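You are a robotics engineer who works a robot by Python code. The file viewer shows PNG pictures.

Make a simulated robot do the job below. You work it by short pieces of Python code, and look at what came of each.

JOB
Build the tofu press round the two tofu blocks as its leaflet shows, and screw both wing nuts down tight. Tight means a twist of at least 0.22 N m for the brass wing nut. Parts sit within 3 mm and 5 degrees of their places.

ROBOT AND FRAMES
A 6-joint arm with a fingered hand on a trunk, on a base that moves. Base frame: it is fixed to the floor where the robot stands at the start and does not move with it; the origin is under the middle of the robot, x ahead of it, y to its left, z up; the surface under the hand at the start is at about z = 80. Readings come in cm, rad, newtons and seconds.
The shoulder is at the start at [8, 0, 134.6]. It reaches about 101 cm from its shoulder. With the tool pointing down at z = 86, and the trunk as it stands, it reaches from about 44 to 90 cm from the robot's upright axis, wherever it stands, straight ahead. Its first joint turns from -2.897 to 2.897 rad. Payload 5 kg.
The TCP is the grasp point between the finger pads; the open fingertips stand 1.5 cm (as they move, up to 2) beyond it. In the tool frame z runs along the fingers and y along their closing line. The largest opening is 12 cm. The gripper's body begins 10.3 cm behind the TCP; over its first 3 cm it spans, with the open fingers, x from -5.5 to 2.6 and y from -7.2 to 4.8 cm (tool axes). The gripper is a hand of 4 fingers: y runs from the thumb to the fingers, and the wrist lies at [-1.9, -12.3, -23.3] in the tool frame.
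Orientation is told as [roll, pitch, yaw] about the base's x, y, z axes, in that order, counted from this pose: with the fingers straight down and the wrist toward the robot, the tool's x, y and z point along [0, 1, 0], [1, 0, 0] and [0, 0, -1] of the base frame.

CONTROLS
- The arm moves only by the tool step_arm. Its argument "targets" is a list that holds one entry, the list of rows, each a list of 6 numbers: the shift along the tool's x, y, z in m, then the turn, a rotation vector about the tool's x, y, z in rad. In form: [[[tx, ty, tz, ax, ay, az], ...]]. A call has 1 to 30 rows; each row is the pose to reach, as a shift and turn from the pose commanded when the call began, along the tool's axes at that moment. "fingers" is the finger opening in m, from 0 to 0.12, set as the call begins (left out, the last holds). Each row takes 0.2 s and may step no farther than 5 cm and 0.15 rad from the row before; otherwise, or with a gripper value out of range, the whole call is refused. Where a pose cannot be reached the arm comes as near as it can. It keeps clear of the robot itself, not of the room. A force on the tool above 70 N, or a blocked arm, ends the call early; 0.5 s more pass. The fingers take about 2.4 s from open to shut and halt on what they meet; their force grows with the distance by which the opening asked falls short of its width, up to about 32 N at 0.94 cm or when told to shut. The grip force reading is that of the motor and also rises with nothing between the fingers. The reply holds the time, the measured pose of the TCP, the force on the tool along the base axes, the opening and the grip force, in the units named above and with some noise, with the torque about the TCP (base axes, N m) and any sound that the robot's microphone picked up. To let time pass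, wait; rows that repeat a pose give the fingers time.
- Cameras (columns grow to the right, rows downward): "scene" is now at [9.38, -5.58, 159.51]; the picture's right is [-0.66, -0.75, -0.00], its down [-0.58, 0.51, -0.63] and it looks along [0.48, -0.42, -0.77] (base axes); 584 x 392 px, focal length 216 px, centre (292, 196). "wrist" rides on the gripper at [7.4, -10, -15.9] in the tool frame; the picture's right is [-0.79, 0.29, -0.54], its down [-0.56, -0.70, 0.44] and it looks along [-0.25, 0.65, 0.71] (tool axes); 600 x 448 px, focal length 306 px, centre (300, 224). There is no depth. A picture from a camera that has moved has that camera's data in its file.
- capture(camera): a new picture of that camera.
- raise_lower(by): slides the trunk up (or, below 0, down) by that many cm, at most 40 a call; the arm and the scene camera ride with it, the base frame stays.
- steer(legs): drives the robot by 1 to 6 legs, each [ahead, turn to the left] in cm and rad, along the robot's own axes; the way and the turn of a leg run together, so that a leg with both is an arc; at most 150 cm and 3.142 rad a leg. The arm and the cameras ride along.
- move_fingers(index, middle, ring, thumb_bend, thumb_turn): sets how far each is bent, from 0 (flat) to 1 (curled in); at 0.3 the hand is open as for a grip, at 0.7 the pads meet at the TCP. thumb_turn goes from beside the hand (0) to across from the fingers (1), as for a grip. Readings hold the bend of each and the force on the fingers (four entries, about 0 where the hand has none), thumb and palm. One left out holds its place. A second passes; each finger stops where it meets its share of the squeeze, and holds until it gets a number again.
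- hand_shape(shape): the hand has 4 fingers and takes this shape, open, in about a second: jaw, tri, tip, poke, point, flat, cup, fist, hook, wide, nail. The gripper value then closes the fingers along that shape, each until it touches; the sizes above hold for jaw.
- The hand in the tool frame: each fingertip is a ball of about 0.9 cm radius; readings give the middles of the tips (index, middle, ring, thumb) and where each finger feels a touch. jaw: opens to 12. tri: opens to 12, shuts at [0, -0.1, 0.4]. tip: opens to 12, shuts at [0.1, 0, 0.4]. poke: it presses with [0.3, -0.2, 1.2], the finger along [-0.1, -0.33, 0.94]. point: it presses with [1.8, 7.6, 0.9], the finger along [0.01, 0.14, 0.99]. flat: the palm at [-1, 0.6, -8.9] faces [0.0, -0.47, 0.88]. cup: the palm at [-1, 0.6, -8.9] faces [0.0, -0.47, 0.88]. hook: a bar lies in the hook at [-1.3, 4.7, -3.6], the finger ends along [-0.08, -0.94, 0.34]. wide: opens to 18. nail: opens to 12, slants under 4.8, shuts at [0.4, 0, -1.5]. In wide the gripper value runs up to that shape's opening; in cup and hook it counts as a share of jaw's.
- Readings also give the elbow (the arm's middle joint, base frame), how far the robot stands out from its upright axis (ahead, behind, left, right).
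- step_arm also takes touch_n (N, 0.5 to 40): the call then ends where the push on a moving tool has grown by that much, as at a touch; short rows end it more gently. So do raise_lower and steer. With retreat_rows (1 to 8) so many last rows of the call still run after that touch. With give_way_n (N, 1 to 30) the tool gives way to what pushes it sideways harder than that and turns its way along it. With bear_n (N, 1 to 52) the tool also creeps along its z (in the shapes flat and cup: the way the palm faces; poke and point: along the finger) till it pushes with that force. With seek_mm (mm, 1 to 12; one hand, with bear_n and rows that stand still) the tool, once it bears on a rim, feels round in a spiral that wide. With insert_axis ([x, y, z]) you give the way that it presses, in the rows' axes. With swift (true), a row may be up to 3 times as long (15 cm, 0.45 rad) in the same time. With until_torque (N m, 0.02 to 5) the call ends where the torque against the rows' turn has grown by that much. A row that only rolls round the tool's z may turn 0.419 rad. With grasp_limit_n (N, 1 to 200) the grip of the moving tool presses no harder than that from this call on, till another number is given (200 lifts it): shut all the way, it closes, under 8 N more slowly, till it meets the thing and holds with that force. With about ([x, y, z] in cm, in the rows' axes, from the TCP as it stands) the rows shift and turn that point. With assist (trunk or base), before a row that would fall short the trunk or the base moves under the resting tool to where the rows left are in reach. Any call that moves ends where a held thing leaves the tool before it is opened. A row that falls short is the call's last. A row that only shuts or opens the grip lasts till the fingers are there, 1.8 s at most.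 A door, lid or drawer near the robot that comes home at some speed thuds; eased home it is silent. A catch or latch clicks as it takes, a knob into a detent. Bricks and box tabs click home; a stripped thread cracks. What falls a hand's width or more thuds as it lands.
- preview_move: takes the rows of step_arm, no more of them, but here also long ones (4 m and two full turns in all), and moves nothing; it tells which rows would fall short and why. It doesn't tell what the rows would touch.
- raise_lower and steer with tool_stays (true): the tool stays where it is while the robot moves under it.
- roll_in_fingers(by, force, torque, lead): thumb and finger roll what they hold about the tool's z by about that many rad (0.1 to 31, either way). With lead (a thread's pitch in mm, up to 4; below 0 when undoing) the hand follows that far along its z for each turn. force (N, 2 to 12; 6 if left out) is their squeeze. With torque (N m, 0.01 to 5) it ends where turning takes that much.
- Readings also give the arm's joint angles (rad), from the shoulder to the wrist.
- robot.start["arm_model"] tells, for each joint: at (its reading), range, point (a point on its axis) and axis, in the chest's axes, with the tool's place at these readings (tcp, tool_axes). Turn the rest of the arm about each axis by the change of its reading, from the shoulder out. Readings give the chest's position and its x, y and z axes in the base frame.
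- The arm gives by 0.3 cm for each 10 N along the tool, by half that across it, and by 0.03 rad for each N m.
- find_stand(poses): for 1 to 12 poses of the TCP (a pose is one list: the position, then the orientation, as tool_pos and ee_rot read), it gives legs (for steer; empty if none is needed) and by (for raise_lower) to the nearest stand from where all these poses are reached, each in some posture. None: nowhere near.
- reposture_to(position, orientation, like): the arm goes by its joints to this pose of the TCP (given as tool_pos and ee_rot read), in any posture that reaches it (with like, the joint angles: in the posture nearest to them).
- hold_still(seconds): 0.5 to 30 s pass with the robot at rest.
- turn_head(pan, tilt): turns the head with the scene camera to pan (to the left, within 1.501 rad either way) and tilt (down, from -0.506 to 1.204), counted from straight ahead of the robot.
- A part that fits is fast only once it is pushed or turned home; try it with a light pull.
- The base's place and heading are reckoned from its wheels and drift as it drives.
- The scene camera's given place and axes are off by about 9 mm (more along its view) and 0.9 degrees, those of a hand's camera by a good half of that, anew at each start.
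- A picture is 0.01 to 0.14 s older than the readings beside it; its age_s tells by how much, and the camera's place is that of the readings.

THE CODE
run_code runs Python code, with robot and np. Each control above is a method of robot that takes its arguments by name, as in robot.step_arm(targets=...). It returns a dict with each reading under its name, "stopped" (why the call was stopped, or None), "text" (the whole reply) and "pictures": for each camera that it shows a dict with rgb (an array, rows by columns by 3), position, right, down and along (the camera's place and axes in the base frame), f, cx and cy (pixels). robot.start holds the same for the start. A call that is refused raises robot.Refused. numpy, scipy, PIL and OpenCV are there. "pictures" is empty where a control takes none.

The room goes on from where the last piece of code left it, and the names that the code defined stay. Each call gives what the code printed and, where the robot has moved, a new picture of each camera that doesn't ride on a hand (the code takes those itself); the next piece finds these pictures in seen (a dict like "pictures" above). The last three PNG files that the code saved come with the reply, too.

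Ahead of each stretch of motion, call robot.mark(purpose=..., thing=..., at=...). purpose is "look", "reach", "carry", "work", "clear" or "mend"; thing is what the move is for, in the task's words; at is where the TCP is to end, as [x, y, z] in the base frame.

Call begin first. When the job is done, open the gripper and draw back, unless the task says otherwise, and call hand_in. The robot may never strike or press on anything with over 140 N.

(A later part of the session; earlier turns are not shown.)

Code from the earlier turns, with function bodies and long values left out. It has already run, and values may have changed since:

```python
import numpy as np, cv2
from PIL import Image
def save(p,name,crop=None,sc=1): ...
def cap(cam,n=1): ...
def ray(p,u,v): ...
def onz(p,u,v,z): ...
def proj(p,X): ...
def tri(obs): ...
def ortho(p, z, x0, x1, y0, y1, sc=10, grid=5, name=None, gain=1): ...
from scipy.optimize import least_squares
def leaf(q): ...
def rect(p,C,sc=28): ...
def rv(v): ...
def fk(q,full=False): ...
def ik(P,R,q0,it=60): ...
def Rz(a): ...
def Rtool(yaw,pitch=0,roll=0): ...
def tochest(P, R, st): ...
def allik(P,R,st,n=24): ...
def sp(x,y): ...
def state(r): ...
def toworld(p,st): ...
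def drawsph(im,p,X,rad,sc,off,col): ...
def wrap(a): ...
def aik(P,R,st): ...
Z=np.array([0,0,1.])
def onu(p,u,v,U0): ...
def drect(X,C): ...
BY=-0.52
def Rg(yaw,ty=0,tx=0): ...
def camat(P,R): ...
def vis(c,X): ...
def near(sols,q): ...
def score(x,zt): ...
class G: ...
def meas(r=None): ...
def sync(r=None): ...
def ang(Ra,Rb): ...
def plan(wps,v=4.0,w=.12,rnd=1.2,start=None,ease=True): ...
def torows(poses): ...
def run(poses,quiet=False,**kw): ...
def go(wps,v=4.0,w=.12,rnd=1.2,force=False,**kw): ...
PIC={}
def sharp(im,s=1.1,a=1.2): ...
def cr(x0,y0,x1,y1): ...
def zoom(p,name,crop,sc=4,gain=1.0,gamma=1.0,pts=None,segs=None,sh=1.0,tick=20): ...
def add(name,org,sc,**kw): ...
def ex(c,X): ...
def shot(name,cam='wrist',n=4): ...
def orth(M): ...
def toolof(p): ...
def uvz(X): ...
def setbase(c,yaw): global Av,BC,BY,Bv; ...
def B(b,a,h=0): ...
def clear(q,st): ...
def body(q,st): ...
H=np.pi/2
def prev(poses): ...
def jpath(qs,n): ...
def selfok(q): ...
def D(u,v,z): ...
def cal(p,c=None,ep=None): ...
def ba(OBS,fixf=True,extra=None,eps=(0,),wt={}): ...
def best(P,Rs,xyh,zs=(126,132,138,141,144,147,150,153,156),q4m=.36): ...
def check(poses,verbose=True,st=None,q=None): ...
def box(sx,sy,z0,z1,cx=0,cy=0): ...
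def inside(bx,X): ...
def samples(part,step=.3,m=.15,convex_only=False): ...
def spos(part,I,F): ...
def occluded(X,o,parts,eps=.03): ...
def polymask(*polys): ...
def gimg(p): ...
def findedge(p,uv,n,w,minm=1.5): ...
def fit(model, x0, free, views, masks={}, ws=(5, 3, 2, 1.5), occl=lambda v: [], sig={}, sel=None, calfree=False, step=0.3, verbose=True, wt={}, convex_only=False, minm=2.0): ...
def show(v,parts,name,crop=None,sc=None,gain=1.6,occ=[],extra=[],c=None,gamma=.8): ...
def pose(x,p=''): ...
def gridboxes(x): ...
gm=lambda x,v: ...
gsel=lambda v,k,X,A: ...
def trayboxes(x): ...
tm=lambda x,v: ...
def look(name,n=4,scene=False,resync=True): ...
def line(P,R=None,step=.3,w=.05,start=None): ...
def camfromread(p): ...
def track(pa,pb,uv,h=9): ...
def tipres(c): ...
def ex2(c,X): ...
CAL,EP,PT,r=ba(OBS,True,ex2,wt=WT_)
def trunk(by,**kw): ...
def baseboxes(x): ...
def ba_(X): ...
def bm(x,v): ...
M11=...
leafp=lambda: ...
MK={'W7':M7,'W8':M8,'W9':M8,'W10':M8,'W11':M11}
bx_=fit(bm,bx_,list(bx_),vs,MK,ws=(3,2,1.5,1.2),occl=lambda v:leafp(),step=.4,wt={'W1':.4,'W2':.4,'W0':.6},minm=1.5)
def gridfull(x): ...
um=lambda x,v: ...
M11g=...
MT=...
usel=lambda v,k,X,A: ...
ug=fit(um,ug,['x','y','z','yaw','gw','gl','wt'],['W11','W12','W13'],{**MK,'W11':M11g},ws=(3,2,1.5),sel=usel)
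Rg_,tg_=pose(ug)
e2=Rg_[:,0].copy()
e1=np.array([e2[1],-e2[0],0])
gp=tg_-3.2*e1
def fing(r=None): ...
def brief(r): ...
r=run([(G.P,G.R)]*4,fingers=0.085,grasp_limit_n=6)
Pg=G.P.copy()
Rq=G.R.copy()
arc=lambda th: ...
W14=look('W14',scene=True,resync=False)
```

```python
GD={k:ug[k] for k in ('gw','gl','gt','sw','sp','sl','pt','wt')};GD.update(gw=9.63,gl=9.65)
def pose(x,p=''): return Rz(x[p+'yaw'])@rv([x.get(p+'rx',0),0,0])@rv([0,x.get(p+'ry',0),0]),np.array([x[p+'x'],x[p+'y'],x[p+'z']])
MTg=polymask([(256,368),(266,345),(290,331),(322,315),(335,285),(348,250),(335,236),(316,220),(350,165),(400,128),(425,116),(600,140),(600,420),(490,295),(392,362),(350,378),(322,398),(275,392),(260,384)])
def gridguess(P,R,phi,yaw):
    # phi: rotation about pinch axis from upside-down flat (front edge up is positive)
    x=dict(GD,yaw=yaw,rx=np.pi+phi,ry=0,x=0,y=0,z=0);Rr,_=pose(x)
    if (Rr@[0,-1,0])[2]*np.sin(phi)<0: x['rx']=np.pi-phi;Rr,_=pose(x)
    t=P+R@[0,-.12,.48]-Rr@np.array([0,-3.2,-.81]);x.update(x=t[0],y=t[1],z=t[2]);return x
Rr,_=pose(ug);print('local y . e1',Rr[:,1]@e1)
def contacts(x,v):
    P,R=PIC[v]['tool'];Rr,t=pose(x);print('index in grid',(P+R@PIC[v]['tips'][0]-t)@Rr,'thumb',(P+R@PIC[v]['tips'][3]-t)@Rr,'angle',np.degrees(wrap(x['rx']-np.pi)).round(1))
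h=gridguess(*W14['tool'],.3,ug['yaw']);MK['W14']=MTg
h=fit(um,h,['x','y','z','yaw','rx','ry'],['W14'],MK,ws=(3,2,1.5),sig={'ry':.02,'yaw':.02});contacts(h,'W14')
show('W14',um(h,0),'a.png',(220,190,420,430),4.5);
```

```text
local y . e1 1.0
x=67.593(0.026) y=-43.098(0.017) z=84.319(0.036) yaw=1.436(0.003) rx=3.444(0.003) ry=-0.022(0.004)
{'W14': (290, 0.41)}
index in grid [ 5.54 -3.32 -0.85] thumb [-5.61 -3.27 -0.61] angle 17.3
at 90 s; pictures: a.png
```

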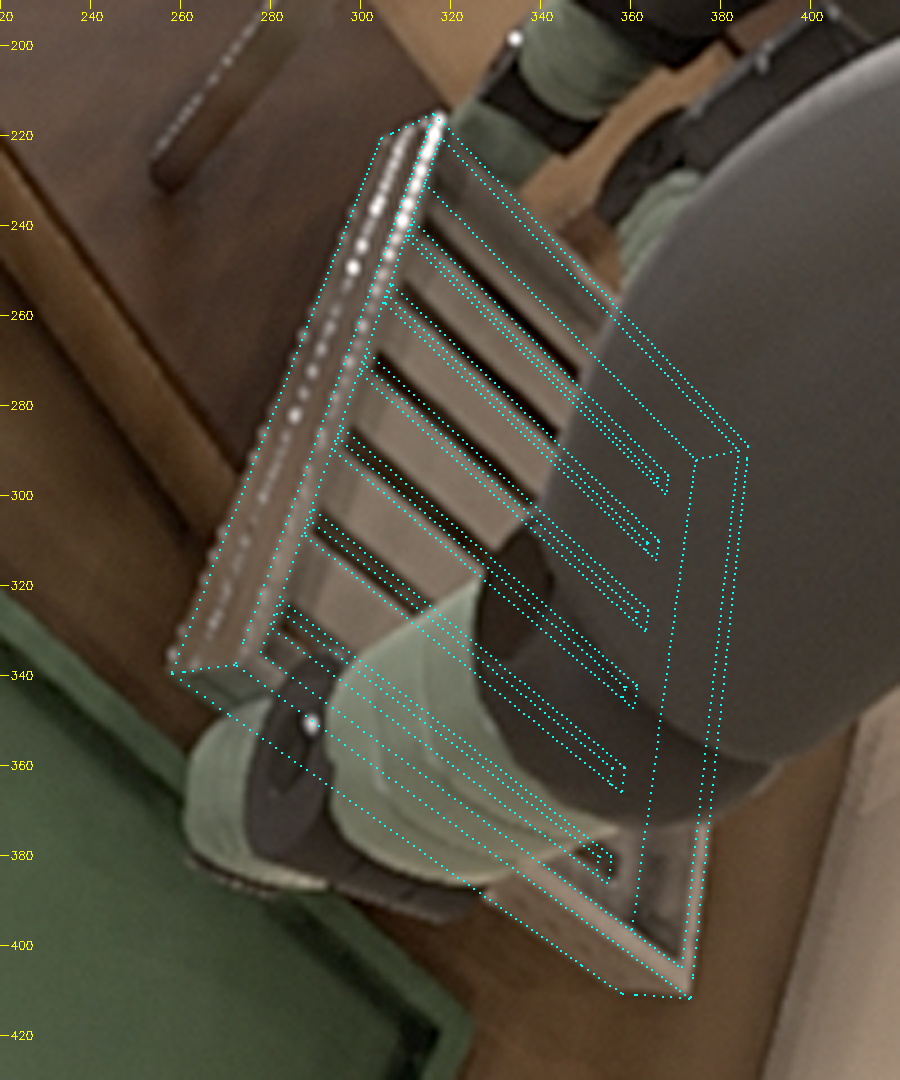

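```python
WALL=89.2
q,st=state(G.last)
for zt in (143,147,150,153,156):
    s=[*st[:3],zt];o=[]
    for P,R in [(G.P*[1,1,0]+[0,0,91.5],G.R),(B(6,0,8.7),Rg(BY+H,.08)),(B(-2.5,0,8),Rg(BY+H,.1)),(B(1,0,6),Rg(BY+H,.15)),(B(3.3,0,1.4),Rg(BY+H,.1)),(B(0,0,1.3),Rg(BY+H))]:
        qq=near(aik(P,R,s),q);o.append(None if qq is None else (np.round(min(clear(qq,s)),1).item(),round(qq[3].item(),2)))
    print(zt,o)
trunk(4.0,touch_n=3);fing()
W15=look('W15',scene=True,resync=False)
h=gridguess(*W15['tool'],.95,ug['yaw']);MK['W15']=MTg
show('W15',um(h,0),'a.png',(200,170,420,448),4);zoom(PIC['W15s'],'b.png',(270,170,340,230),14,1.6,.8);
```

```text
143 [(0.4, 0.9), (2.7, 1.01), (0.5, 1.37), (1.7, 1.11), (1.9, 0.9), (0.3, 1.19)]
147 [(0.4, 0.75), (2.7, 0.88), (1.6, 1.27), (3.0, 0.98), (3.5, 0.7), (0.5, 1.06)]
150 [(0.4, 0.59), (2.7, 0.76), (2.8, 1.18), (4.6, 0.86), (4.8, 0.46), (1.3, 0.94)]
153 [None, (2.7, 0.58), (4.1, 1.08), (6.0, 0.7), None, (2.6, 0.78)]
156 [None, None, (5.6, 0.96), (6.0, 0.44), None, (4.8, 0.55)]
trunk [3.98, -23.02, 146.69] [64.9, -42.69, 90.36] None
tips [[0.04, 5.45, 0.52], [-1.21, -0.24, -6.9], [-3.41, -0.52, -7.81], [0.03, -5.7, 0.45]] touch [[-0.03, 4.65, 0.5], None, None, [0.06, -4.92, 0.42]] ff [5.8, 0.0, 0.0, 0.0, 5.8, 0.1] w 9.25 meanF None
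W15 cam [ 64.67 -42.57  90.4 ] [0.0808, -0.006, 1.4376] read [64.9, -42.69, 90.36] [0.08, -0.008, 1.437] w 9.25 tips [[0.04, 5.45, 0.52], [-1.21, -0.24, -6.9], [-3.41, -0.52, -7.81], [0.03, -5.7, 0.45]] ff [5.8, 0.1, 0.0, 0.0, 5.7, 0.1] meanF [0.05, 0.28, -1.2] M [0.02, 0.01, 0.01]
at 93 s; pictures: scene, a.png, b.png
```

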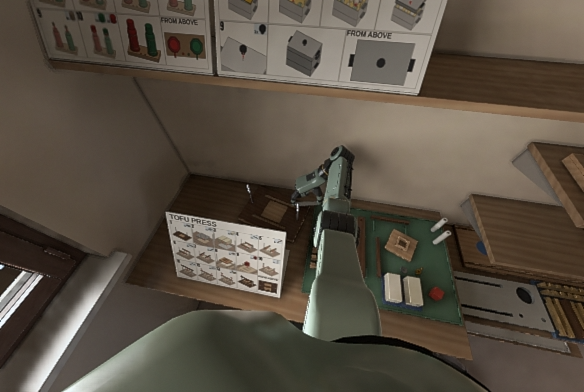

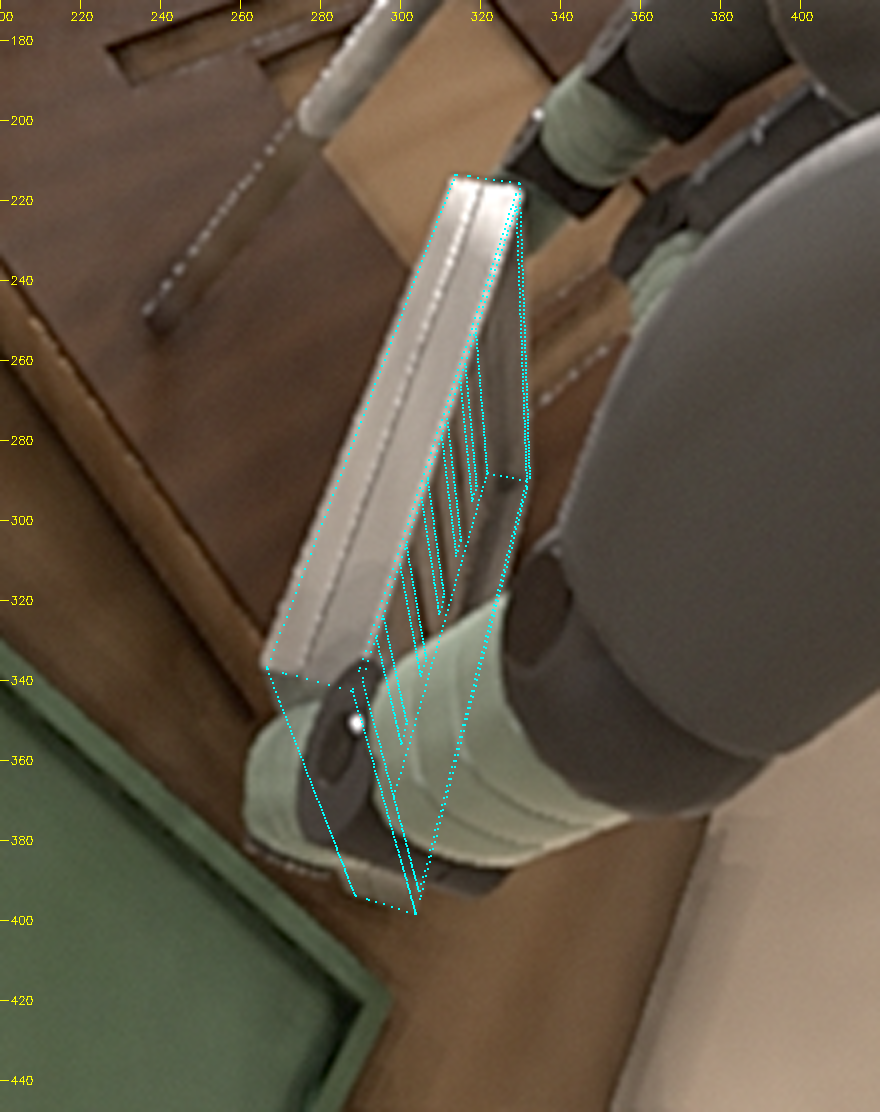

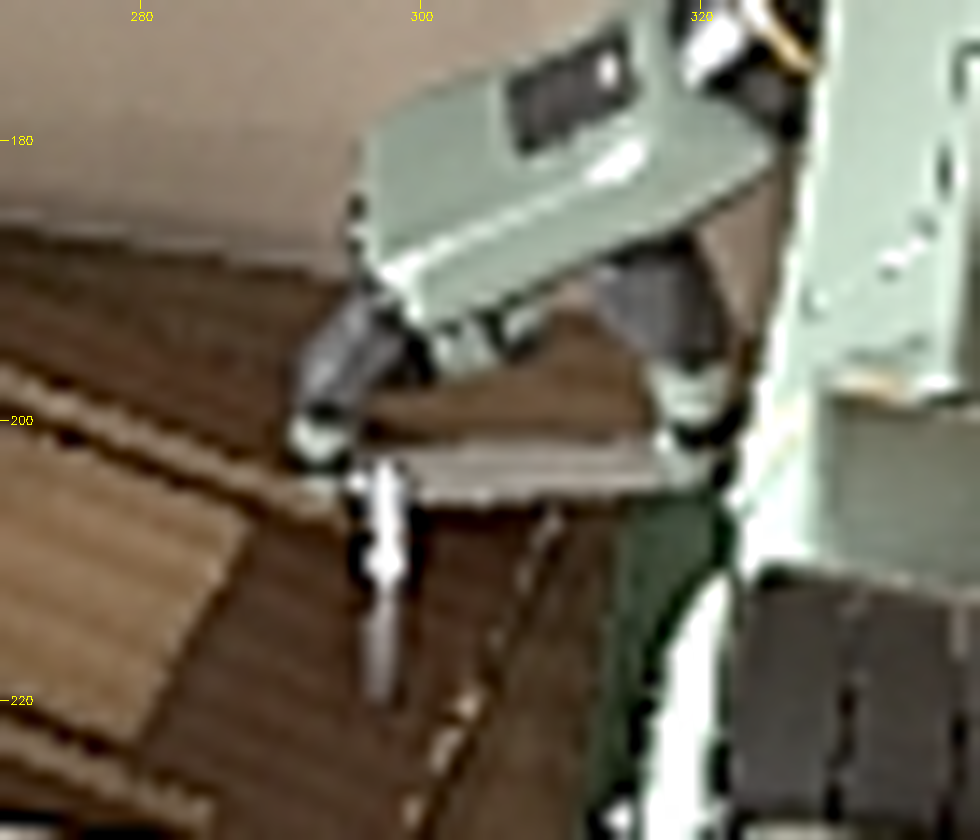

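```python
GD['pt']=.5
trunk(2.4,touch_n=3);fing()
W16=look('W16',scene=True,resync=False);MK['W16']=MTg
ims=[show('W16',um(gridguess(*W16['tool'],a,ug['yaw']),0),None,(200,190,400,430),3.4) for a in (1.15,1.4)]
Image.fromarray(np.hstack(ims)).save('a.png');zoom(PIC['W16s'],'b.png',(270,170,340,230),14,1.6,.8);
```

```text
trunk [3.91, -22.97, 149.03] [64.67, -42.81, 92.9] None
tips [[0.04, 5.45, 0.52], [-1.21, -0.24, -6.9], [-3.41, -0.52, -7.81], [0.03, -5.7, 0.45]] touch [[-0.01, 4.74, 0.53], None, None, [-0.04, -4.95, 0.22]] ff [5.8, 0.0, 0.1, 0.1, 5.7, 0.0] w 9.37 meanF None
W16 cam [ 64.69 -42.65  92.97] [0.0815, -0.0052, 1.4381] read [64.67, -42.81, 92.89] [0.08, -0.008, 1.437] w 9.37 tips [[0.04, 5.45, 0.52], [-1.21, -0.24, -6.9], [-3.41, -0.52, -7.81], [0.03, -5.7, 0.45]] ff [5.7, 0.0, 0.0, 0.0, 5.6, 0.0] meanF [0.31, 0.07, -1.16] M [-0.02, 0.01, 0.0]
at 96 s; pictures: scene, a.png, b.png
```

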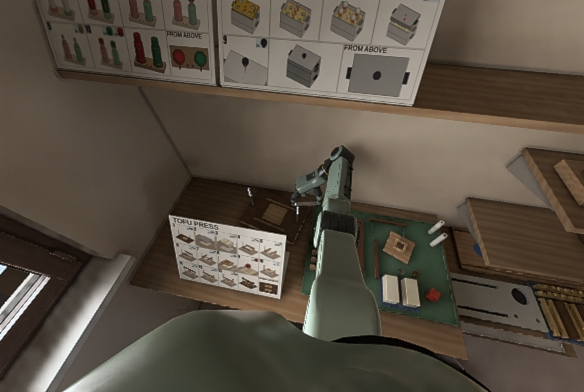

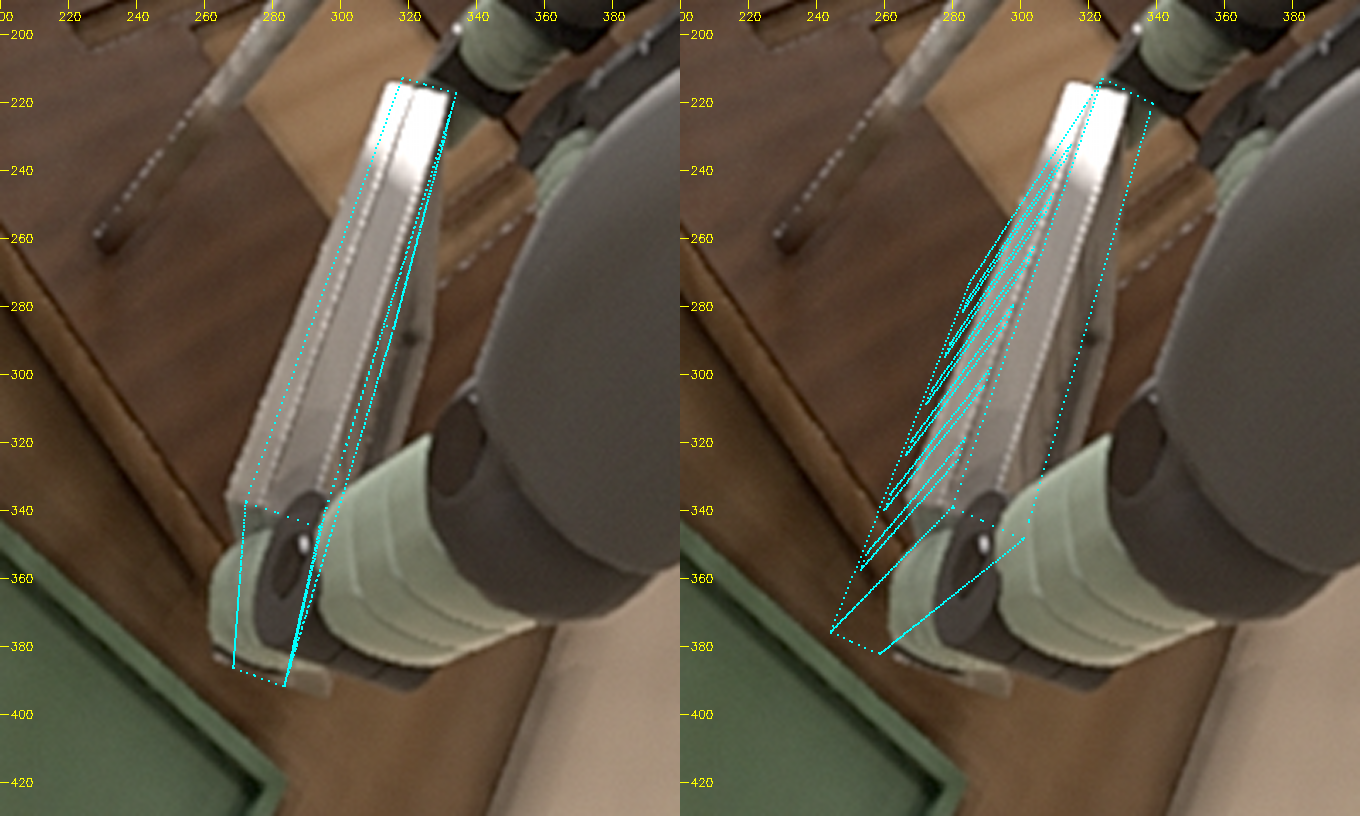

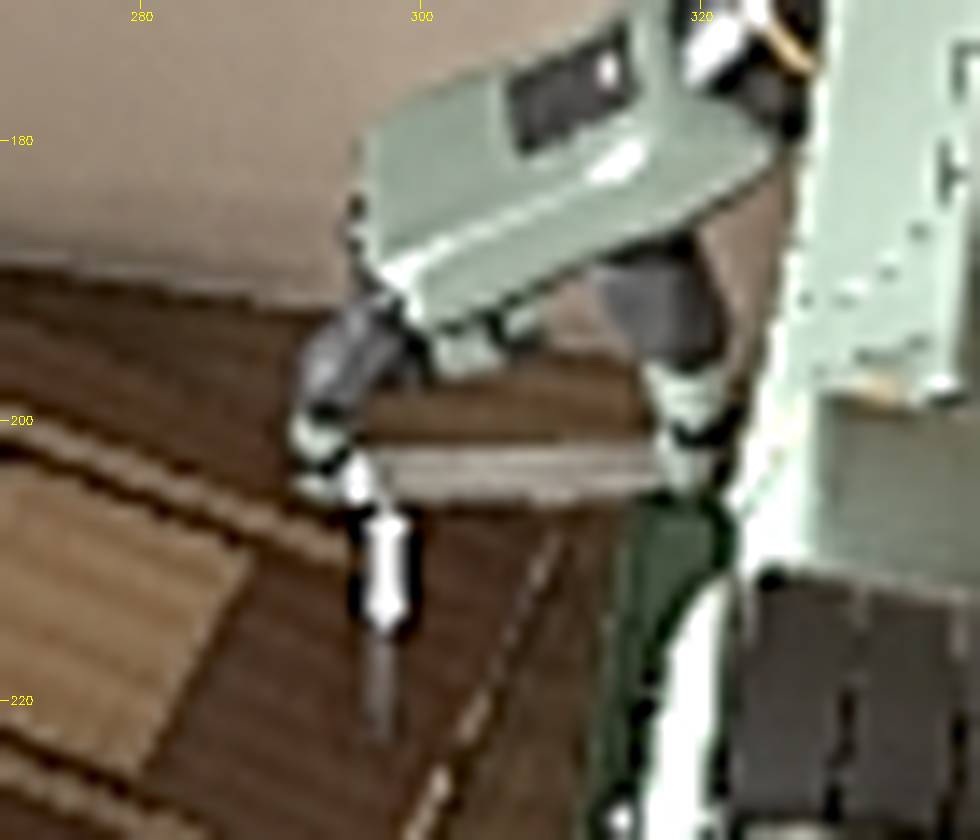

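```python
for v,a in (('W15',.95),('W16',1.02)):
    h=gridguess(*PIC[v]['tool'],a,ug['yaw'])
    h=fit(um,h,['x','y','z','yaw','rx','ry'],[v],MK,ws=(3,2,1.5),sig={'ry':.03,'yaw':.03},sel=lambda v,k,X,A:np.abs(X[:,:2]).max(1)>4.7);contacts(h,v)
    ims.append(show(v,um(h,0),None,(240,200,360,410),5.5))
Image.fromarray(np.hstack(ims[-2:])).save('a.png');h16=h
```

```text
x=65.469(0.052) y=-43.088(0.037) z=87.512(0.098) yaw=1.434(0.007) rx=4.095(0.004) ry=-0.000(0.007)
{'W15': (89, 0.14)}
index in grid [ 5.85 -2.52 -0.6 ] thumb [-5.3  -2.49 -0.65] angle 54.6
x=64.710(0.037) y=-43.963(0.036) z=91.253(0.078) yaw=1.318(0.009) rx=4.176(0.003) ry=-0.109(0.008)
{'W16': (91, 0.16)}
index in grid [ 6.66 -1.62 -0.43] thumb [-4.47 -0.93 -0.38] angle 59.2
at 96 s; pictures: a.png
```

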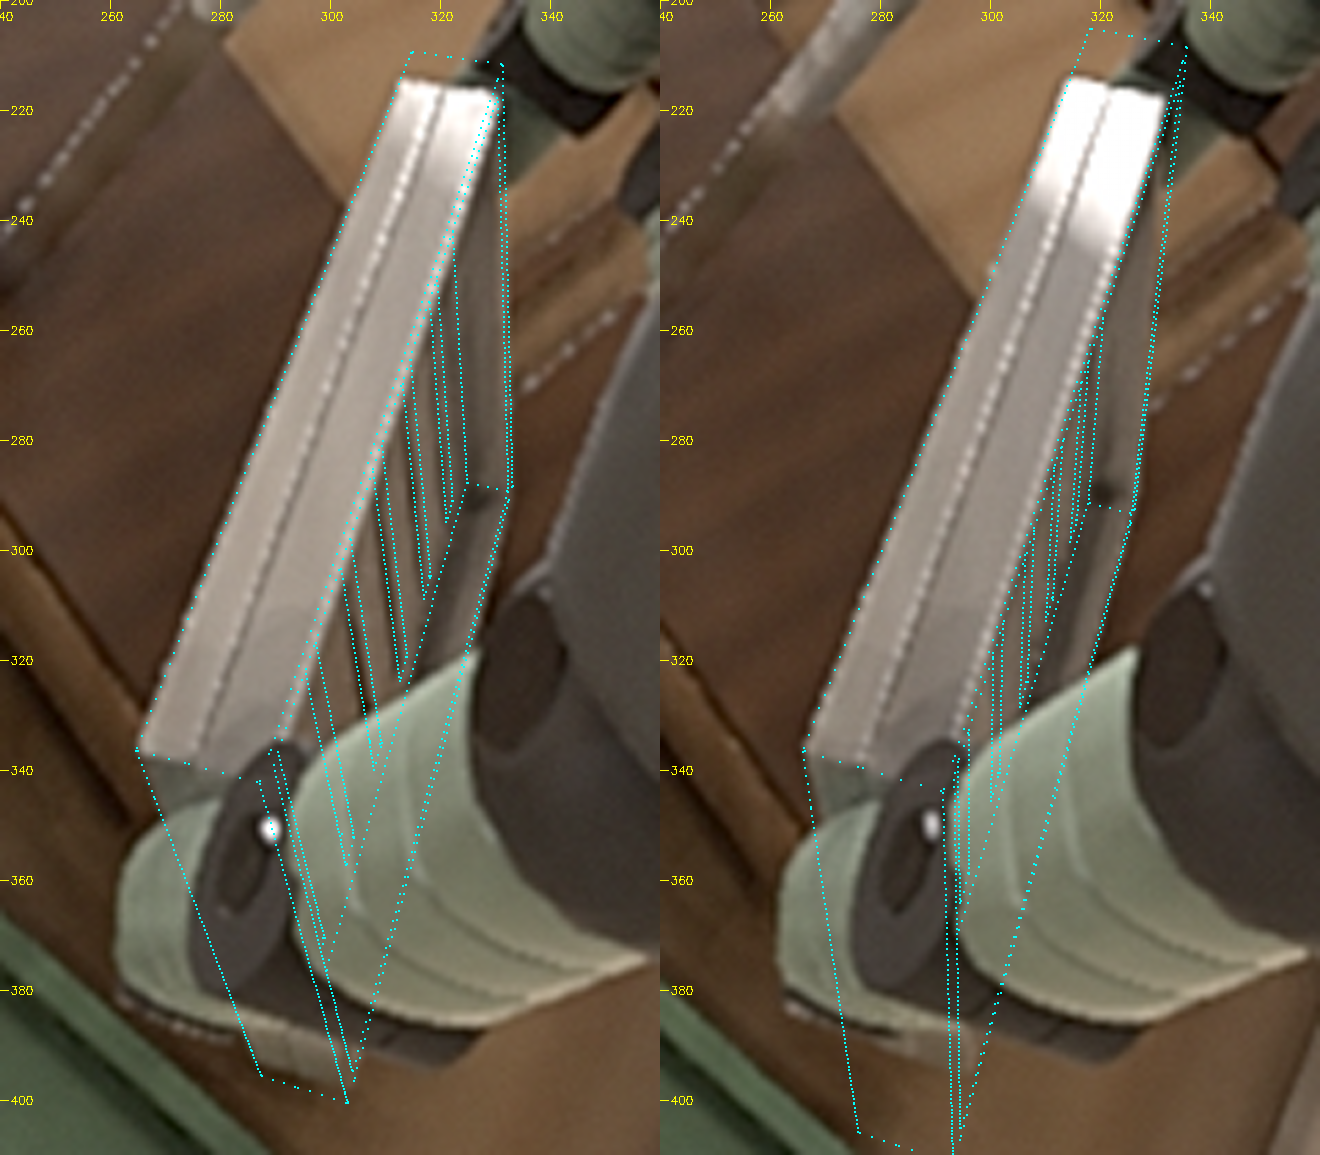

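```python
def pnp(v,x0,free,pts,extra=None,show_=True):
    cam=cal(PIC[v]);L=np.array([p[0] for p in pts],float);uv=np.array([p[1] for p in pts],float)
    def res(z):
        x=dict(x0);x.update(zip(free,z));R,t=pose(x);o=(proj(cam,L@R.T+t)-uv).ravel()
        return np.r_[o,extra(x,v)] if extra else o
    r=least_squares(res,[x0[k] for k in free]);x=dict(x0);x.update(zip(free,r.x));print(r.fun.round(1));return x
def tipc(x,v):
    P,R=PIC[v]['tool'];Rr,t=pose(x);return np.array([((P+R@PIC[v]['tips'][0]-t)@Rr)[0]-5.58,((P+R@PIC[v]['tips'][3]-t)@Rr)[0]+5.58])/.05
w=4.81;L5=[(w,-w,0),(w,-w,-1.2),(-w,-w,0),(w,w,-1.2),(-w,w,-1.2)]
for v,a,ps in (('W15',.95,[(402,80),(502,92),(137,750),(510,490),(355,1082)]),('W16',1.02,[(409,77),(507,97),(143,748),(475,500),(320,1072)])):
    h=pnp(v,gridguess(*PIC[v]['tool'],a,ug['yaw']),['x','y','z','yaw','rx','ry'],[(l,(240+p[0]/5.5,200+p[1]/5.5)) for l,p in zip(L5,ps)],tipc);contacts(h,v)
h16=h
```

```text
[ 0.9 -0.5 -1.3 -0.4  0.2  0.8  0.7 -0.1 -0.8  0.8 -0.5 -0.3]
index in grid [ 5.55 -3.25 -0.75] thumb [-5.6  -3.34 -0.89] angle 54.0
[ 0.6  0.2 -1.3 -0.4  0.5  0.5  1.3 -1.7 -1.4  1.8 -0.6 -0.4]
index in grid [ 5.55 -3.33 -0.78] thumb [-5.6  -3.29 -0.9 ] angle 57.6
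at 96 s; pictures: none, as the robot has not moved
```

```python
setbase([bx_['x'],bx_['y'],82.78],bx_['yaw']);G.P,G.R=W16['tool']
robot.mark(purpose='mend',thing='drain grid (turn it over into the pocket)',at=[float(v) for v in B(-4.3,0,9.2)])
print(ba_(G.P))
wps=[(B(5.6,-6.5,10.2),Rg(BY+H+.15,.08)),(B(4.5,-1,10.2),Rg(BY+H,.15)),(B(-4.3,.12,9.3),Rg(BY+H,.45))]
poses=plan(wps,v=1.4,w=.06);assert check(poses)
print(np.array([((PT['rodR']-P)@R) for P,R in poses]).T)
run(poses);fing()
W17=look('W17',scene=True);MK['W17']=MTg
h=gridguess(*W17['tool'],1.38,BY+H)
show('W17',um(h,0)+bm(bx_,0),'a.png',(100,120,420,448),3.4,2);zoom(PIC['W17s'],'b.png',(230,160,330,240),12,1.6,.8);
```

```text
[  5.33 -13.35  10.19]
rows 19 max dq 0.07 clear leaflet/wall [5.  0.5] min q4 0.74 |q6| 1.47-1.73 qend [-0.91  0.65  0.    0.84  0.76 -1.6  -1.04]
[[  4.61   5.05   5.65   6.14   6.48   6.66   6.65   6.46   6.12   5.67   4.98   4.02   2.91   1.82   0.79  -0.22  -1.12  -1.66  -1.84]
 [  3.49   2.69   1.37  -0.08  -1.55  -3.08  -4.64  -6.21  -7.76  -9.28 -10.45 -11.07 -11.27 -11.44 -11.61 -11.78 -11.94 -12.04 -12.07]
 [ -3.23  -3.2   -3.16  -3.12  -3.1   -3.08  -3.05  -2.99  -2.94  -2.9   -2.91  -3.02  -3.27  -3.64  -4.1   -4.66  -5.29  -5.73  -5.89]]
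t 100.2 pos [64.72, -26.14, 91.9] rot [0.453, -0.002, 0.966] F [-1.3, 0.7, -0.4] M [0.0, 0.02, -0.01] w 9.37 ff [5.7, 0.1, 0.0, 0.1, 5.7, 0.1] q [-0.913, 0.661, 0.0, 0.812, 0.763, -1.59, -1.056] z 149.03
  >> touch: [[0.03, 4.62, 0.43], -, -, [0.06, -4.93, 0.21]]
tips [[0.04, 5.45, 0.52], [-1.21, -0.24, -6.9], [-3.41, -0.52, -7.81], [0.03, -5.7, 0.45]] touch [[0.03, 4.62, 0.43], None, None, [0.06, -4.93, 0.21]] ff [5.7, 0.1, 0.0, 0.1, 5.7, 0.1] w 9.37 meanF None
W17 cam [ 64.64 -26.13  92.11] [0.4527, 0.0001, 0.9677] read [64.68, -26.12, 91.94] [0.453, -0.002, 0.966] w 9.37 tips [[0.04, 5.45, 0.52], [-1.21, -0.24, -6.9], [-3.41, -0.52, -7.81], [0.03, -5.7, 0.45]] ff [5.7, 0.0, 0.0, 0.0, 5.7, 0.0] meanF [-0.04, 0.15, -0.79] M [0.0, -0.04, 0.01]
at 101 s; pictures: scene, a.png, b.png
```

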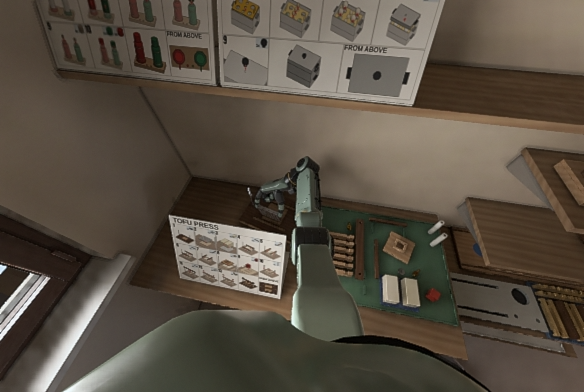

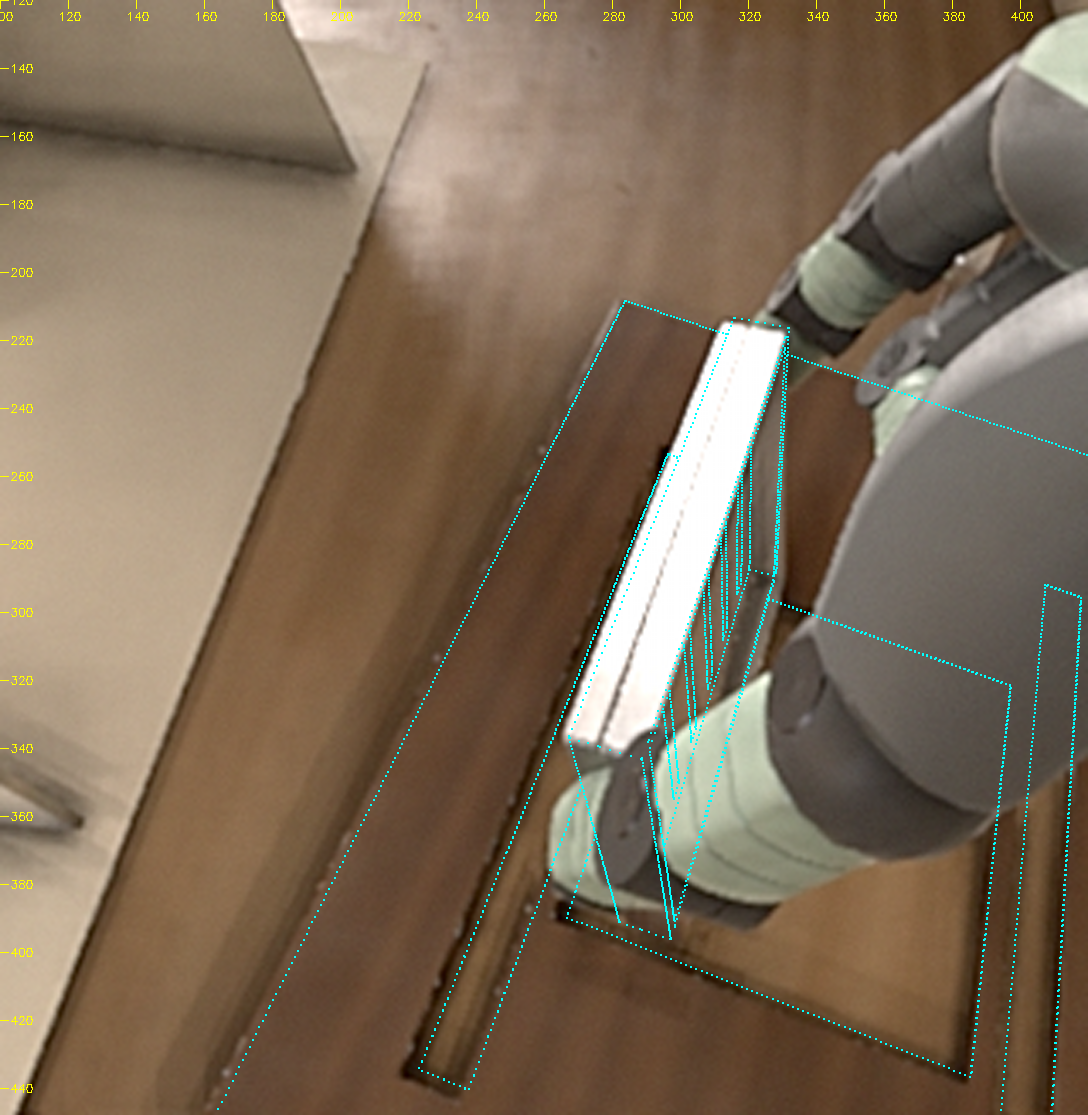

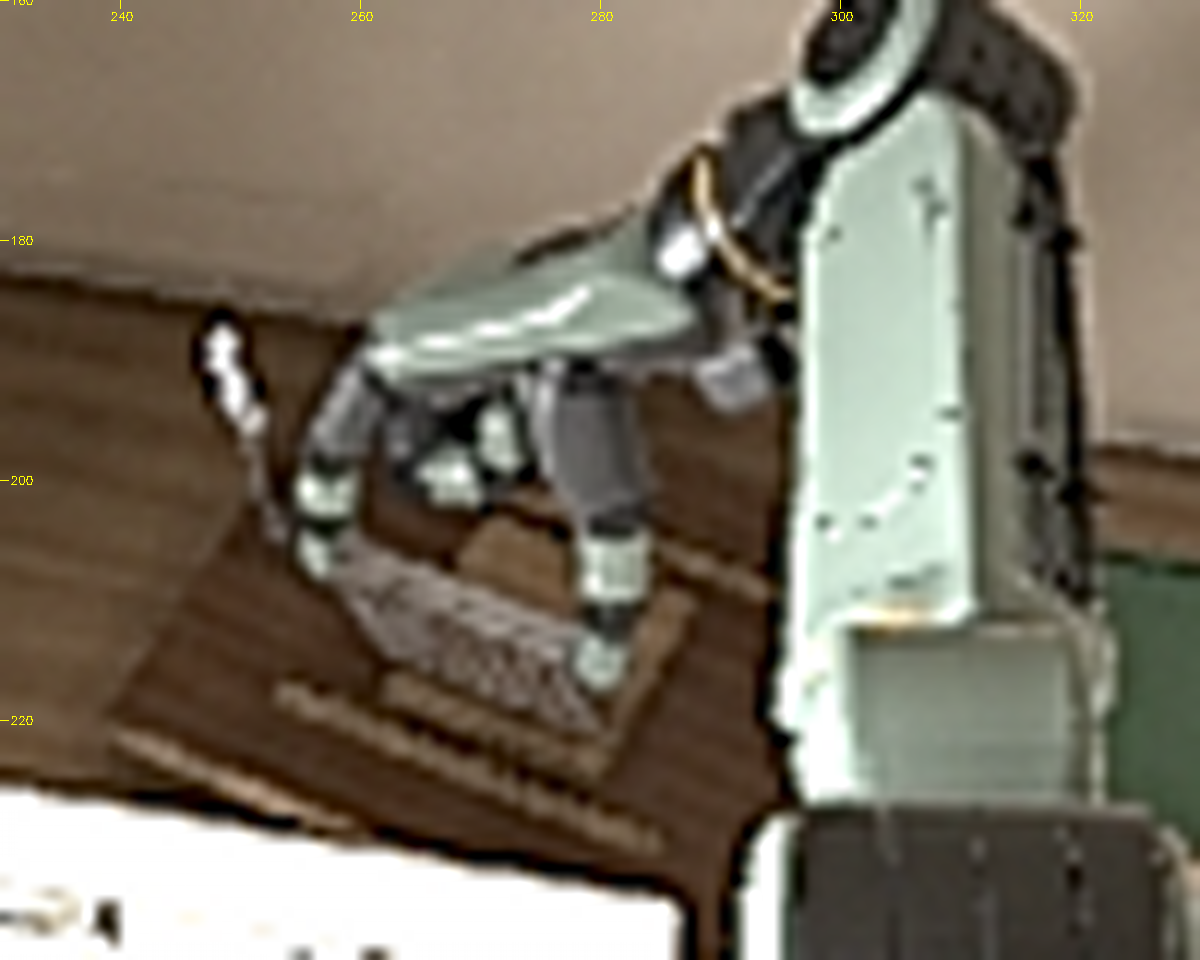

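```python
def bsel_(xx):
    def f(v,k,X,A):
        pt=bm(xx,v)[0];cam=cal(PIC[v]);inner=(np.abs(X[:,0])<8)&(np.abs(X[:,1])<10)
        below=(X-[0,0,.2])@pt[0].T+pt[1];wallvis=~occluded(below,cam['position'],[pt])
        return (A!=2)&~(inner&(X[:,2]>-.01)&wallvis)&~(~inner&(X[:,2]>-.01)&wallvis)
    return f
G1=[(190,372),(240,280),(320,322),(290,420)];G2=[(232,350),(290,226),(392,288),(378,416)]
MK['W11']=M11;MB=dict(MK);MB['W12']=MT|polymask(G1,[(205,285),(260,222),(270,230),(216,292)]);MB['W13']=MT|polymask(G2,[(248,232),(320,140),(340,150),(262,242)]);MB['W17']=MTg|polymask([(262,340),(310,210),(336,215),(334,330),(305,402),(276,395)])
bx_.update(z=82.78,pd=.33,pw=9.85,pl=9.85,grw=1.35,grl=17.15,T=2.4)
bv=['W11','W12','W13','W17','W6','W7']
bx_=fit(bm,bx_,['x','y','z','yaw','W','L','T','pw','pl','pd','gb','grw','grl'],bv,MB,ws=(2.5,2,1.5,1.2),step=.3,minm=1.5,sel=bsel_(bx_),sig={'z':.03,'pd':.03})
for v in bv[:4]: fit(bm,bx_,['x','y','yaw'],[v],MB,ws=(2,1.5,1.2),step=.3,minm=1.5,sel=bsel_(bx_))
show('W17',bm(bx_,0),'a.png',(200,230,430,448),5,2.2);show('W12',bm(bx_,0),'b.png',(190,170,360,320),7,2.2)
zoom(W17,'c.png',(250,200,350,410),5,1.0,.8);
```

```text
x=67.926(5.018) y=-28.508(7.140) z=82.773(0.026) yaw=-0.612(0.000) W=20.343(0.031) L=428.687(14.069) T=2.976(0.000) pw=43.402(0.000) pl=23.536(0.000) pd=0.330(0.015) gb=6.162(0.000) grw=1.129(0.000) grl=-1776260.411(0.003)
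{'W11': (83, 0.84), 'W12': (143, 0.51), 'W13': (63, 0.75), 'W17': (41, 0.54), 'W6': (158, 0.35), 'W7': (56, 0.44)}

Python died in this piece (out of memory, or a crash in a library). The names are as they were before it; the robot is as its last call left it.
at 101 s; pictures: none, as the robot has not moved
```

```python
_fit0=fit
def fit(model,x0,free,views,masks={},sig={},**kw):
    s={k:(.15 if k[-3:]=='yaw' or k[-2:] in('rx','ry') else 1.0) for k in free};s.update(sig)
    return _fit0(model,x0,free,views,masks,sig=s,**kw)
def bsel_(xx):
    def f(v,k,X,A):
        pt=bm(xx,v)[0];cam=cal(PIC[v])
        below=(X-[0,0,.2])@pt[0].T+pt[1];wallvis=~occluded(below,cam['position'],[pt])
        return (A!=2)&~((X[:,2]>-.01)&wallvis)&(X[:,2]>-1)
    return f
G1=[(190,372),(240,280),(320,322),(290,420)];G2=[(232,350),(290,226),(392,288),(378,416)]
MK['W11']=M11;MB=dict(MK);MB['W12']=MT|polymask(G1,[(205,285),(260,222),(270,230),(216,292)]);MB['W13']=MT|polymask(G2,[(248,232),(320,140),(340,150),(262,242)]);MB['W17']=MTg|polymask([(262,340),(310,210),(336,215),(334,330),(305,402),(276,395)])
bx_.update(z=82.78,pd=.33,pw=9.85,pl=9.85,grw=1.35,grl=17.15,T=2.4);print(bx_)
bv=['W11','W12','W13','W17','W6','W7']
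b2=fit(bm,bx_,['x','y','z','yaw','W','L','pw','pl','pd','gb','grw','grl'],bv,MB,ws=(2.5,2,1.5,1.2),step=.3,minm=1.5,sel=bsel_(bx_),sig={'z':.03,'pd':.03})
for v in bv[:4]: fit(bm,b2,['x','y','yaw'],[v],MB,ws=(2,1.5,1.2),step=.3,minm=1.5,sel=bsel_(bx_))
show('W17',bm(b2,0),'a.png',(200,230,430,448),5,2.2);show('W12',bm(b2,0),'b.png',(190,170,360,320),7,2.2)
zoom(W17,'c.png',(250,200,350,410),5,1.0,.8);
```

```text
{'x': np.float64(67.96328258361797), 'y': np.float64(-28.64851231936339), 'z': 82.78, 'yaw': np.float64(-0.6097617007008677), 'W': np.float64(20.25709457400109), 'L': np.float64(28.29519862331711), 'T': 2.4, 'pw': 9.85, 'pl': 9.85, 'pd': 0.33, 'gb': np.float64(6.113801894448478), 'grw': 1.35, 'grl': 17.15}
x=67.917(0.131) y=-28.559(0.187) z=82.420(0.028) yaw=-0.614(0.001) W=20.424(0.033) L=28.307(0.454) pw=9.850(0.500) pl=9.850(0.500) pd=0.001(0.012) gb=6.114(0.500) grw=1.350(0.500) grl=17.165(0.501)
{'W11': (302, 0.14), 'W12': (282, 0.56), 'W13': (341, 0.18), 'W17': (47, 0.62), 'W6': (261, 0.66), 'W7': (153, 0.25)}
x=67.942(0.012) y=-28.539(0.010) yaw=-0.613(0.002)
{'W11': (303, 0.1)}
x=67.844(0.453) y=-28.672(0.316) yaw=-0.605(0.010)
{'W12': (66, 0.07)}
x=67.943(0.016) y=-28.547(0.022) yaw=-0.611(0.001)
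{'W13': (340, 0.16)}
x=67.773(0.019) y=-28.540(0.024) yaw=-0.611(0.003)
{'W17': (132, 0.12)}
at 101 s; pictures: a.png, b.png, c.png
```

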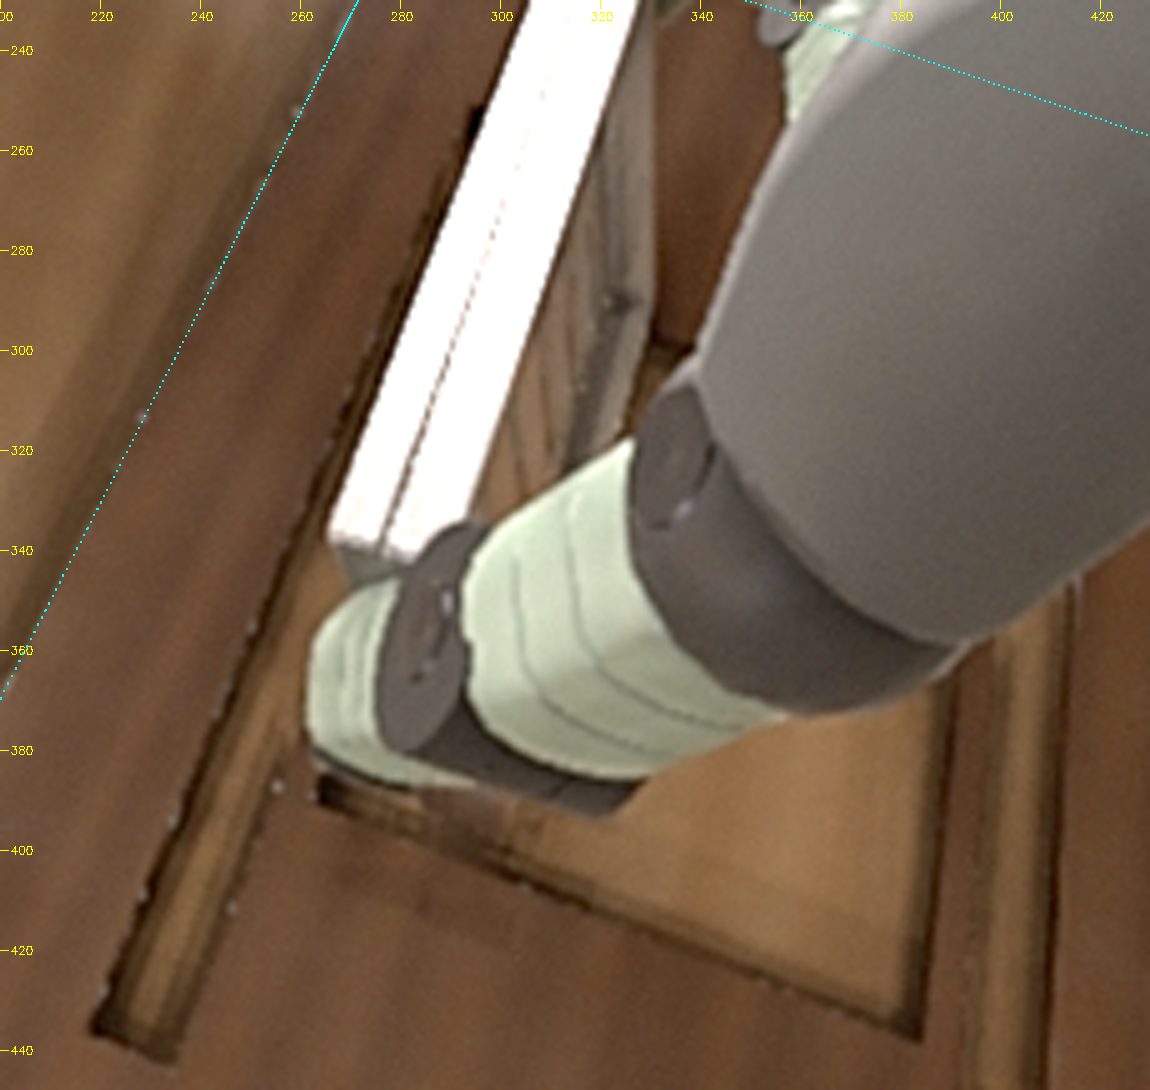

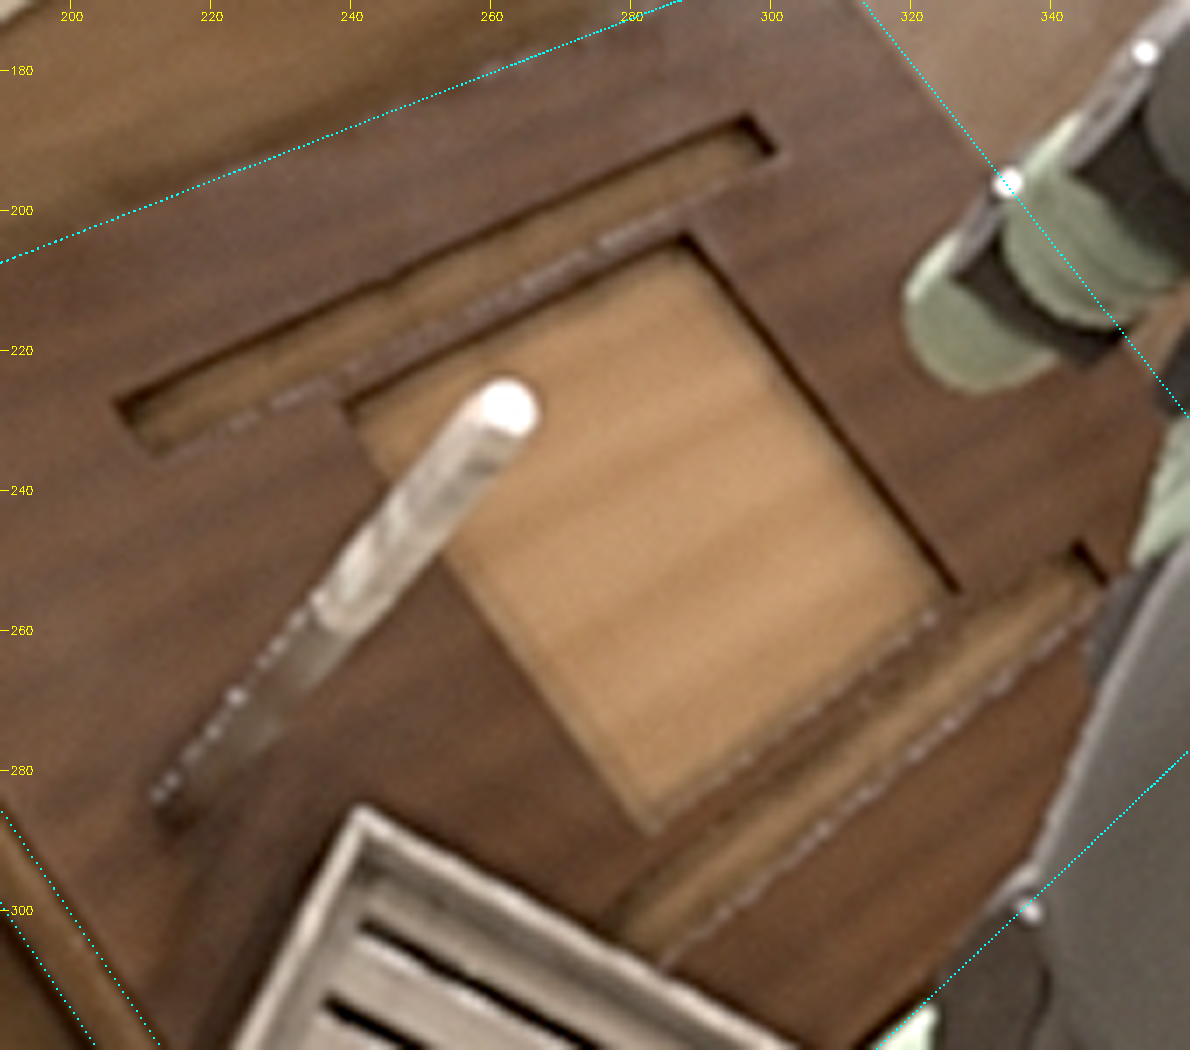

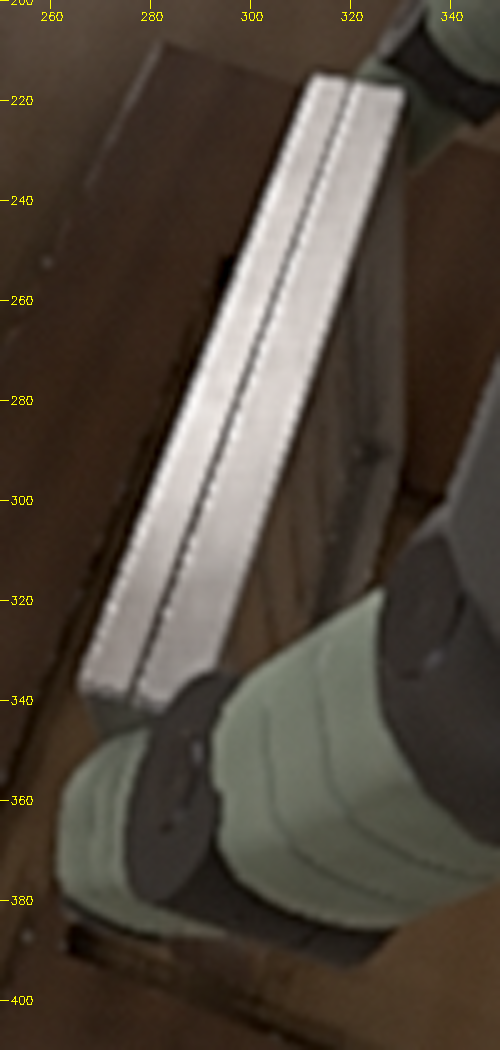

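```python
BO={'W17':((200,230),5,dict(pFR=(312,808),pBR=(921,1042),fFR=(89,1032),fBR=(177,1064))),
'W12':((190,170),7,dict(pFL=(687,228),pFR=(338,402),pBL=(964,590),pBR=(652,838),fFL=(748,110),fBL=(782,152),fFR=(113,405),fBR=(160,458),kFL=(1080,538),kBL=(1112,582))),
'W11':((30,130),4.5,dict(pFL=(833,375),pBL=(1118,557),pFR=(640,660),pBR=(988,857),fFL=(838,253),fBL=(879,279),fFR=(469,758),fBR=(523,789),kFL=(1175,479),kBL=(1208,500))),
'W13':((100,150),4,dict(fFR=(564,42),fBR=(597,88),pFR=(723,64),pBR=(963,383)))}
def bpt(x,k):
    sb=-1 if k[1]=='F' else 1;sa=1 if k[2]=='L' else -1
    if k[0]=='p': l=[sb*x['pw']/2,sa*x['pl']/2,0]
    else: l=[(-1 if k[0]=='f' else 1)*x['gb']+sb*x['grw']/2,sa*x['grl']/2,0]
    R,t=pose(x);return R@l+t
def bfit(x0,free,views):
    def res(z):
        x=dict(x0);x.update(zip(free,z))
        return np.concatenate([proj(cal(PIC[v]),bpt(x,k))-(np.array(BO[v][0])+np.array(p)/BO[v][1]) for v in views for k,p in BO[v][2].items()])
    r=least_squares(res,[x0[k] for k in free]);x=dict(x0);x.update(zip(free,r.x));print(views,{k:round(x[k],3) for k in free},'rms %.2f'%np.sqrt((r.fun**2).mean()));return x
b2=bfit(bx_,['x','y','z','yaw','pw','pl','gb','grw','grl'],list(BO))
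b2=bfit(bx_,['x','y','yaw','pw','pl','gb','grw','grl'],list(BO))
for v in BO: bv_=bfit(b2,['x','y','yaw'],[v]);print(ba_(pose(bv_)[1]))
ps=[(314,73),(406,90),(78,686),(404,455)]
h=pnp('W17',gridguess(*W17['tool'],1.38,BY+H),['x','y','z','yaw','rx','ry'],[(l,(250+p[0]/5,200+p[1]/5)) for l,p in zip(L5,ps)],tipc);contacts(h,'W17');print(h['yaw']-H-BY,h['ry'])
Rr,t=pose(h);print([ba_(t+Rr@[sx*4.81,4.82,0]) for sx in (1,-1)],ba_(W17['tool'][0]))
```

```text
['W17', 'W12', 'W11', 'W13'] {'x': np.float64(67.763), 'y': np.float64(-28.656), 'z': np.float64(82.761), 'yaw': np.float64(-0.61), 'pw': np.float64(9.704), 'pl': np.float64(9.818), 'gb': np.float64(6.058), 'grw': np.float64(1.293), 'grl': np.float64(17.13)} rms 0.99
['W17', 'W12', 'W11', 'W13'] {'x': np.float64(67.756), 'y': np.float64(-28.664), 'yaw': np.float64(-0.61), 'pw': np.float64(9.698), 'pl': np.float64(9.811), 'gb': np.float64(6.055), 'grw': np.float64(1.292), 'grl': np.float64(17.118)} rms 0.99
['W17'] {'x': np.float64(67.674), 'y': np.float64(-28.63), 'yaw': np.float64(-0.606)} rms 0.33
[-0.25 -0.15  0.  ]
['W12'] {'x': np.float64(67.63), 'y': np.float64(-28.645), 'yaw': np.float64(-0.608)} rms 0.43
[-0.28 -0.19  0.  ]
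['W11'] {'x': np.float64(67.946), 'y': np.float64(-28.62), 'yaw': np.float64(-0.611)} rms 0.42
[-0.03  0.01  0.  ]
['W13'] {'x': np.float64(67.738), 'y': np.float64(-28.871), 'yaw': np.float64(-0.621)} rms 0.30
[-0.06 -0.31  0.  ]
[ 1.3  0.6 -1.2 -0.4  0.1 -0.2 -0.  -0.2  0.   0.2]
index in grid [ 5.58 -3.39 -0.79] thumb [-5.57 -3.29 -0.88] angle 76.6
-0.04940602393044813 -0.051681308259349065
[array([-3.34,  4.74,  0.72]), array([-3.33, -4.88,  0.83])] [-4.17  0.16  9.33]
at 101 s; pictures: none, as the robot has not moved
```

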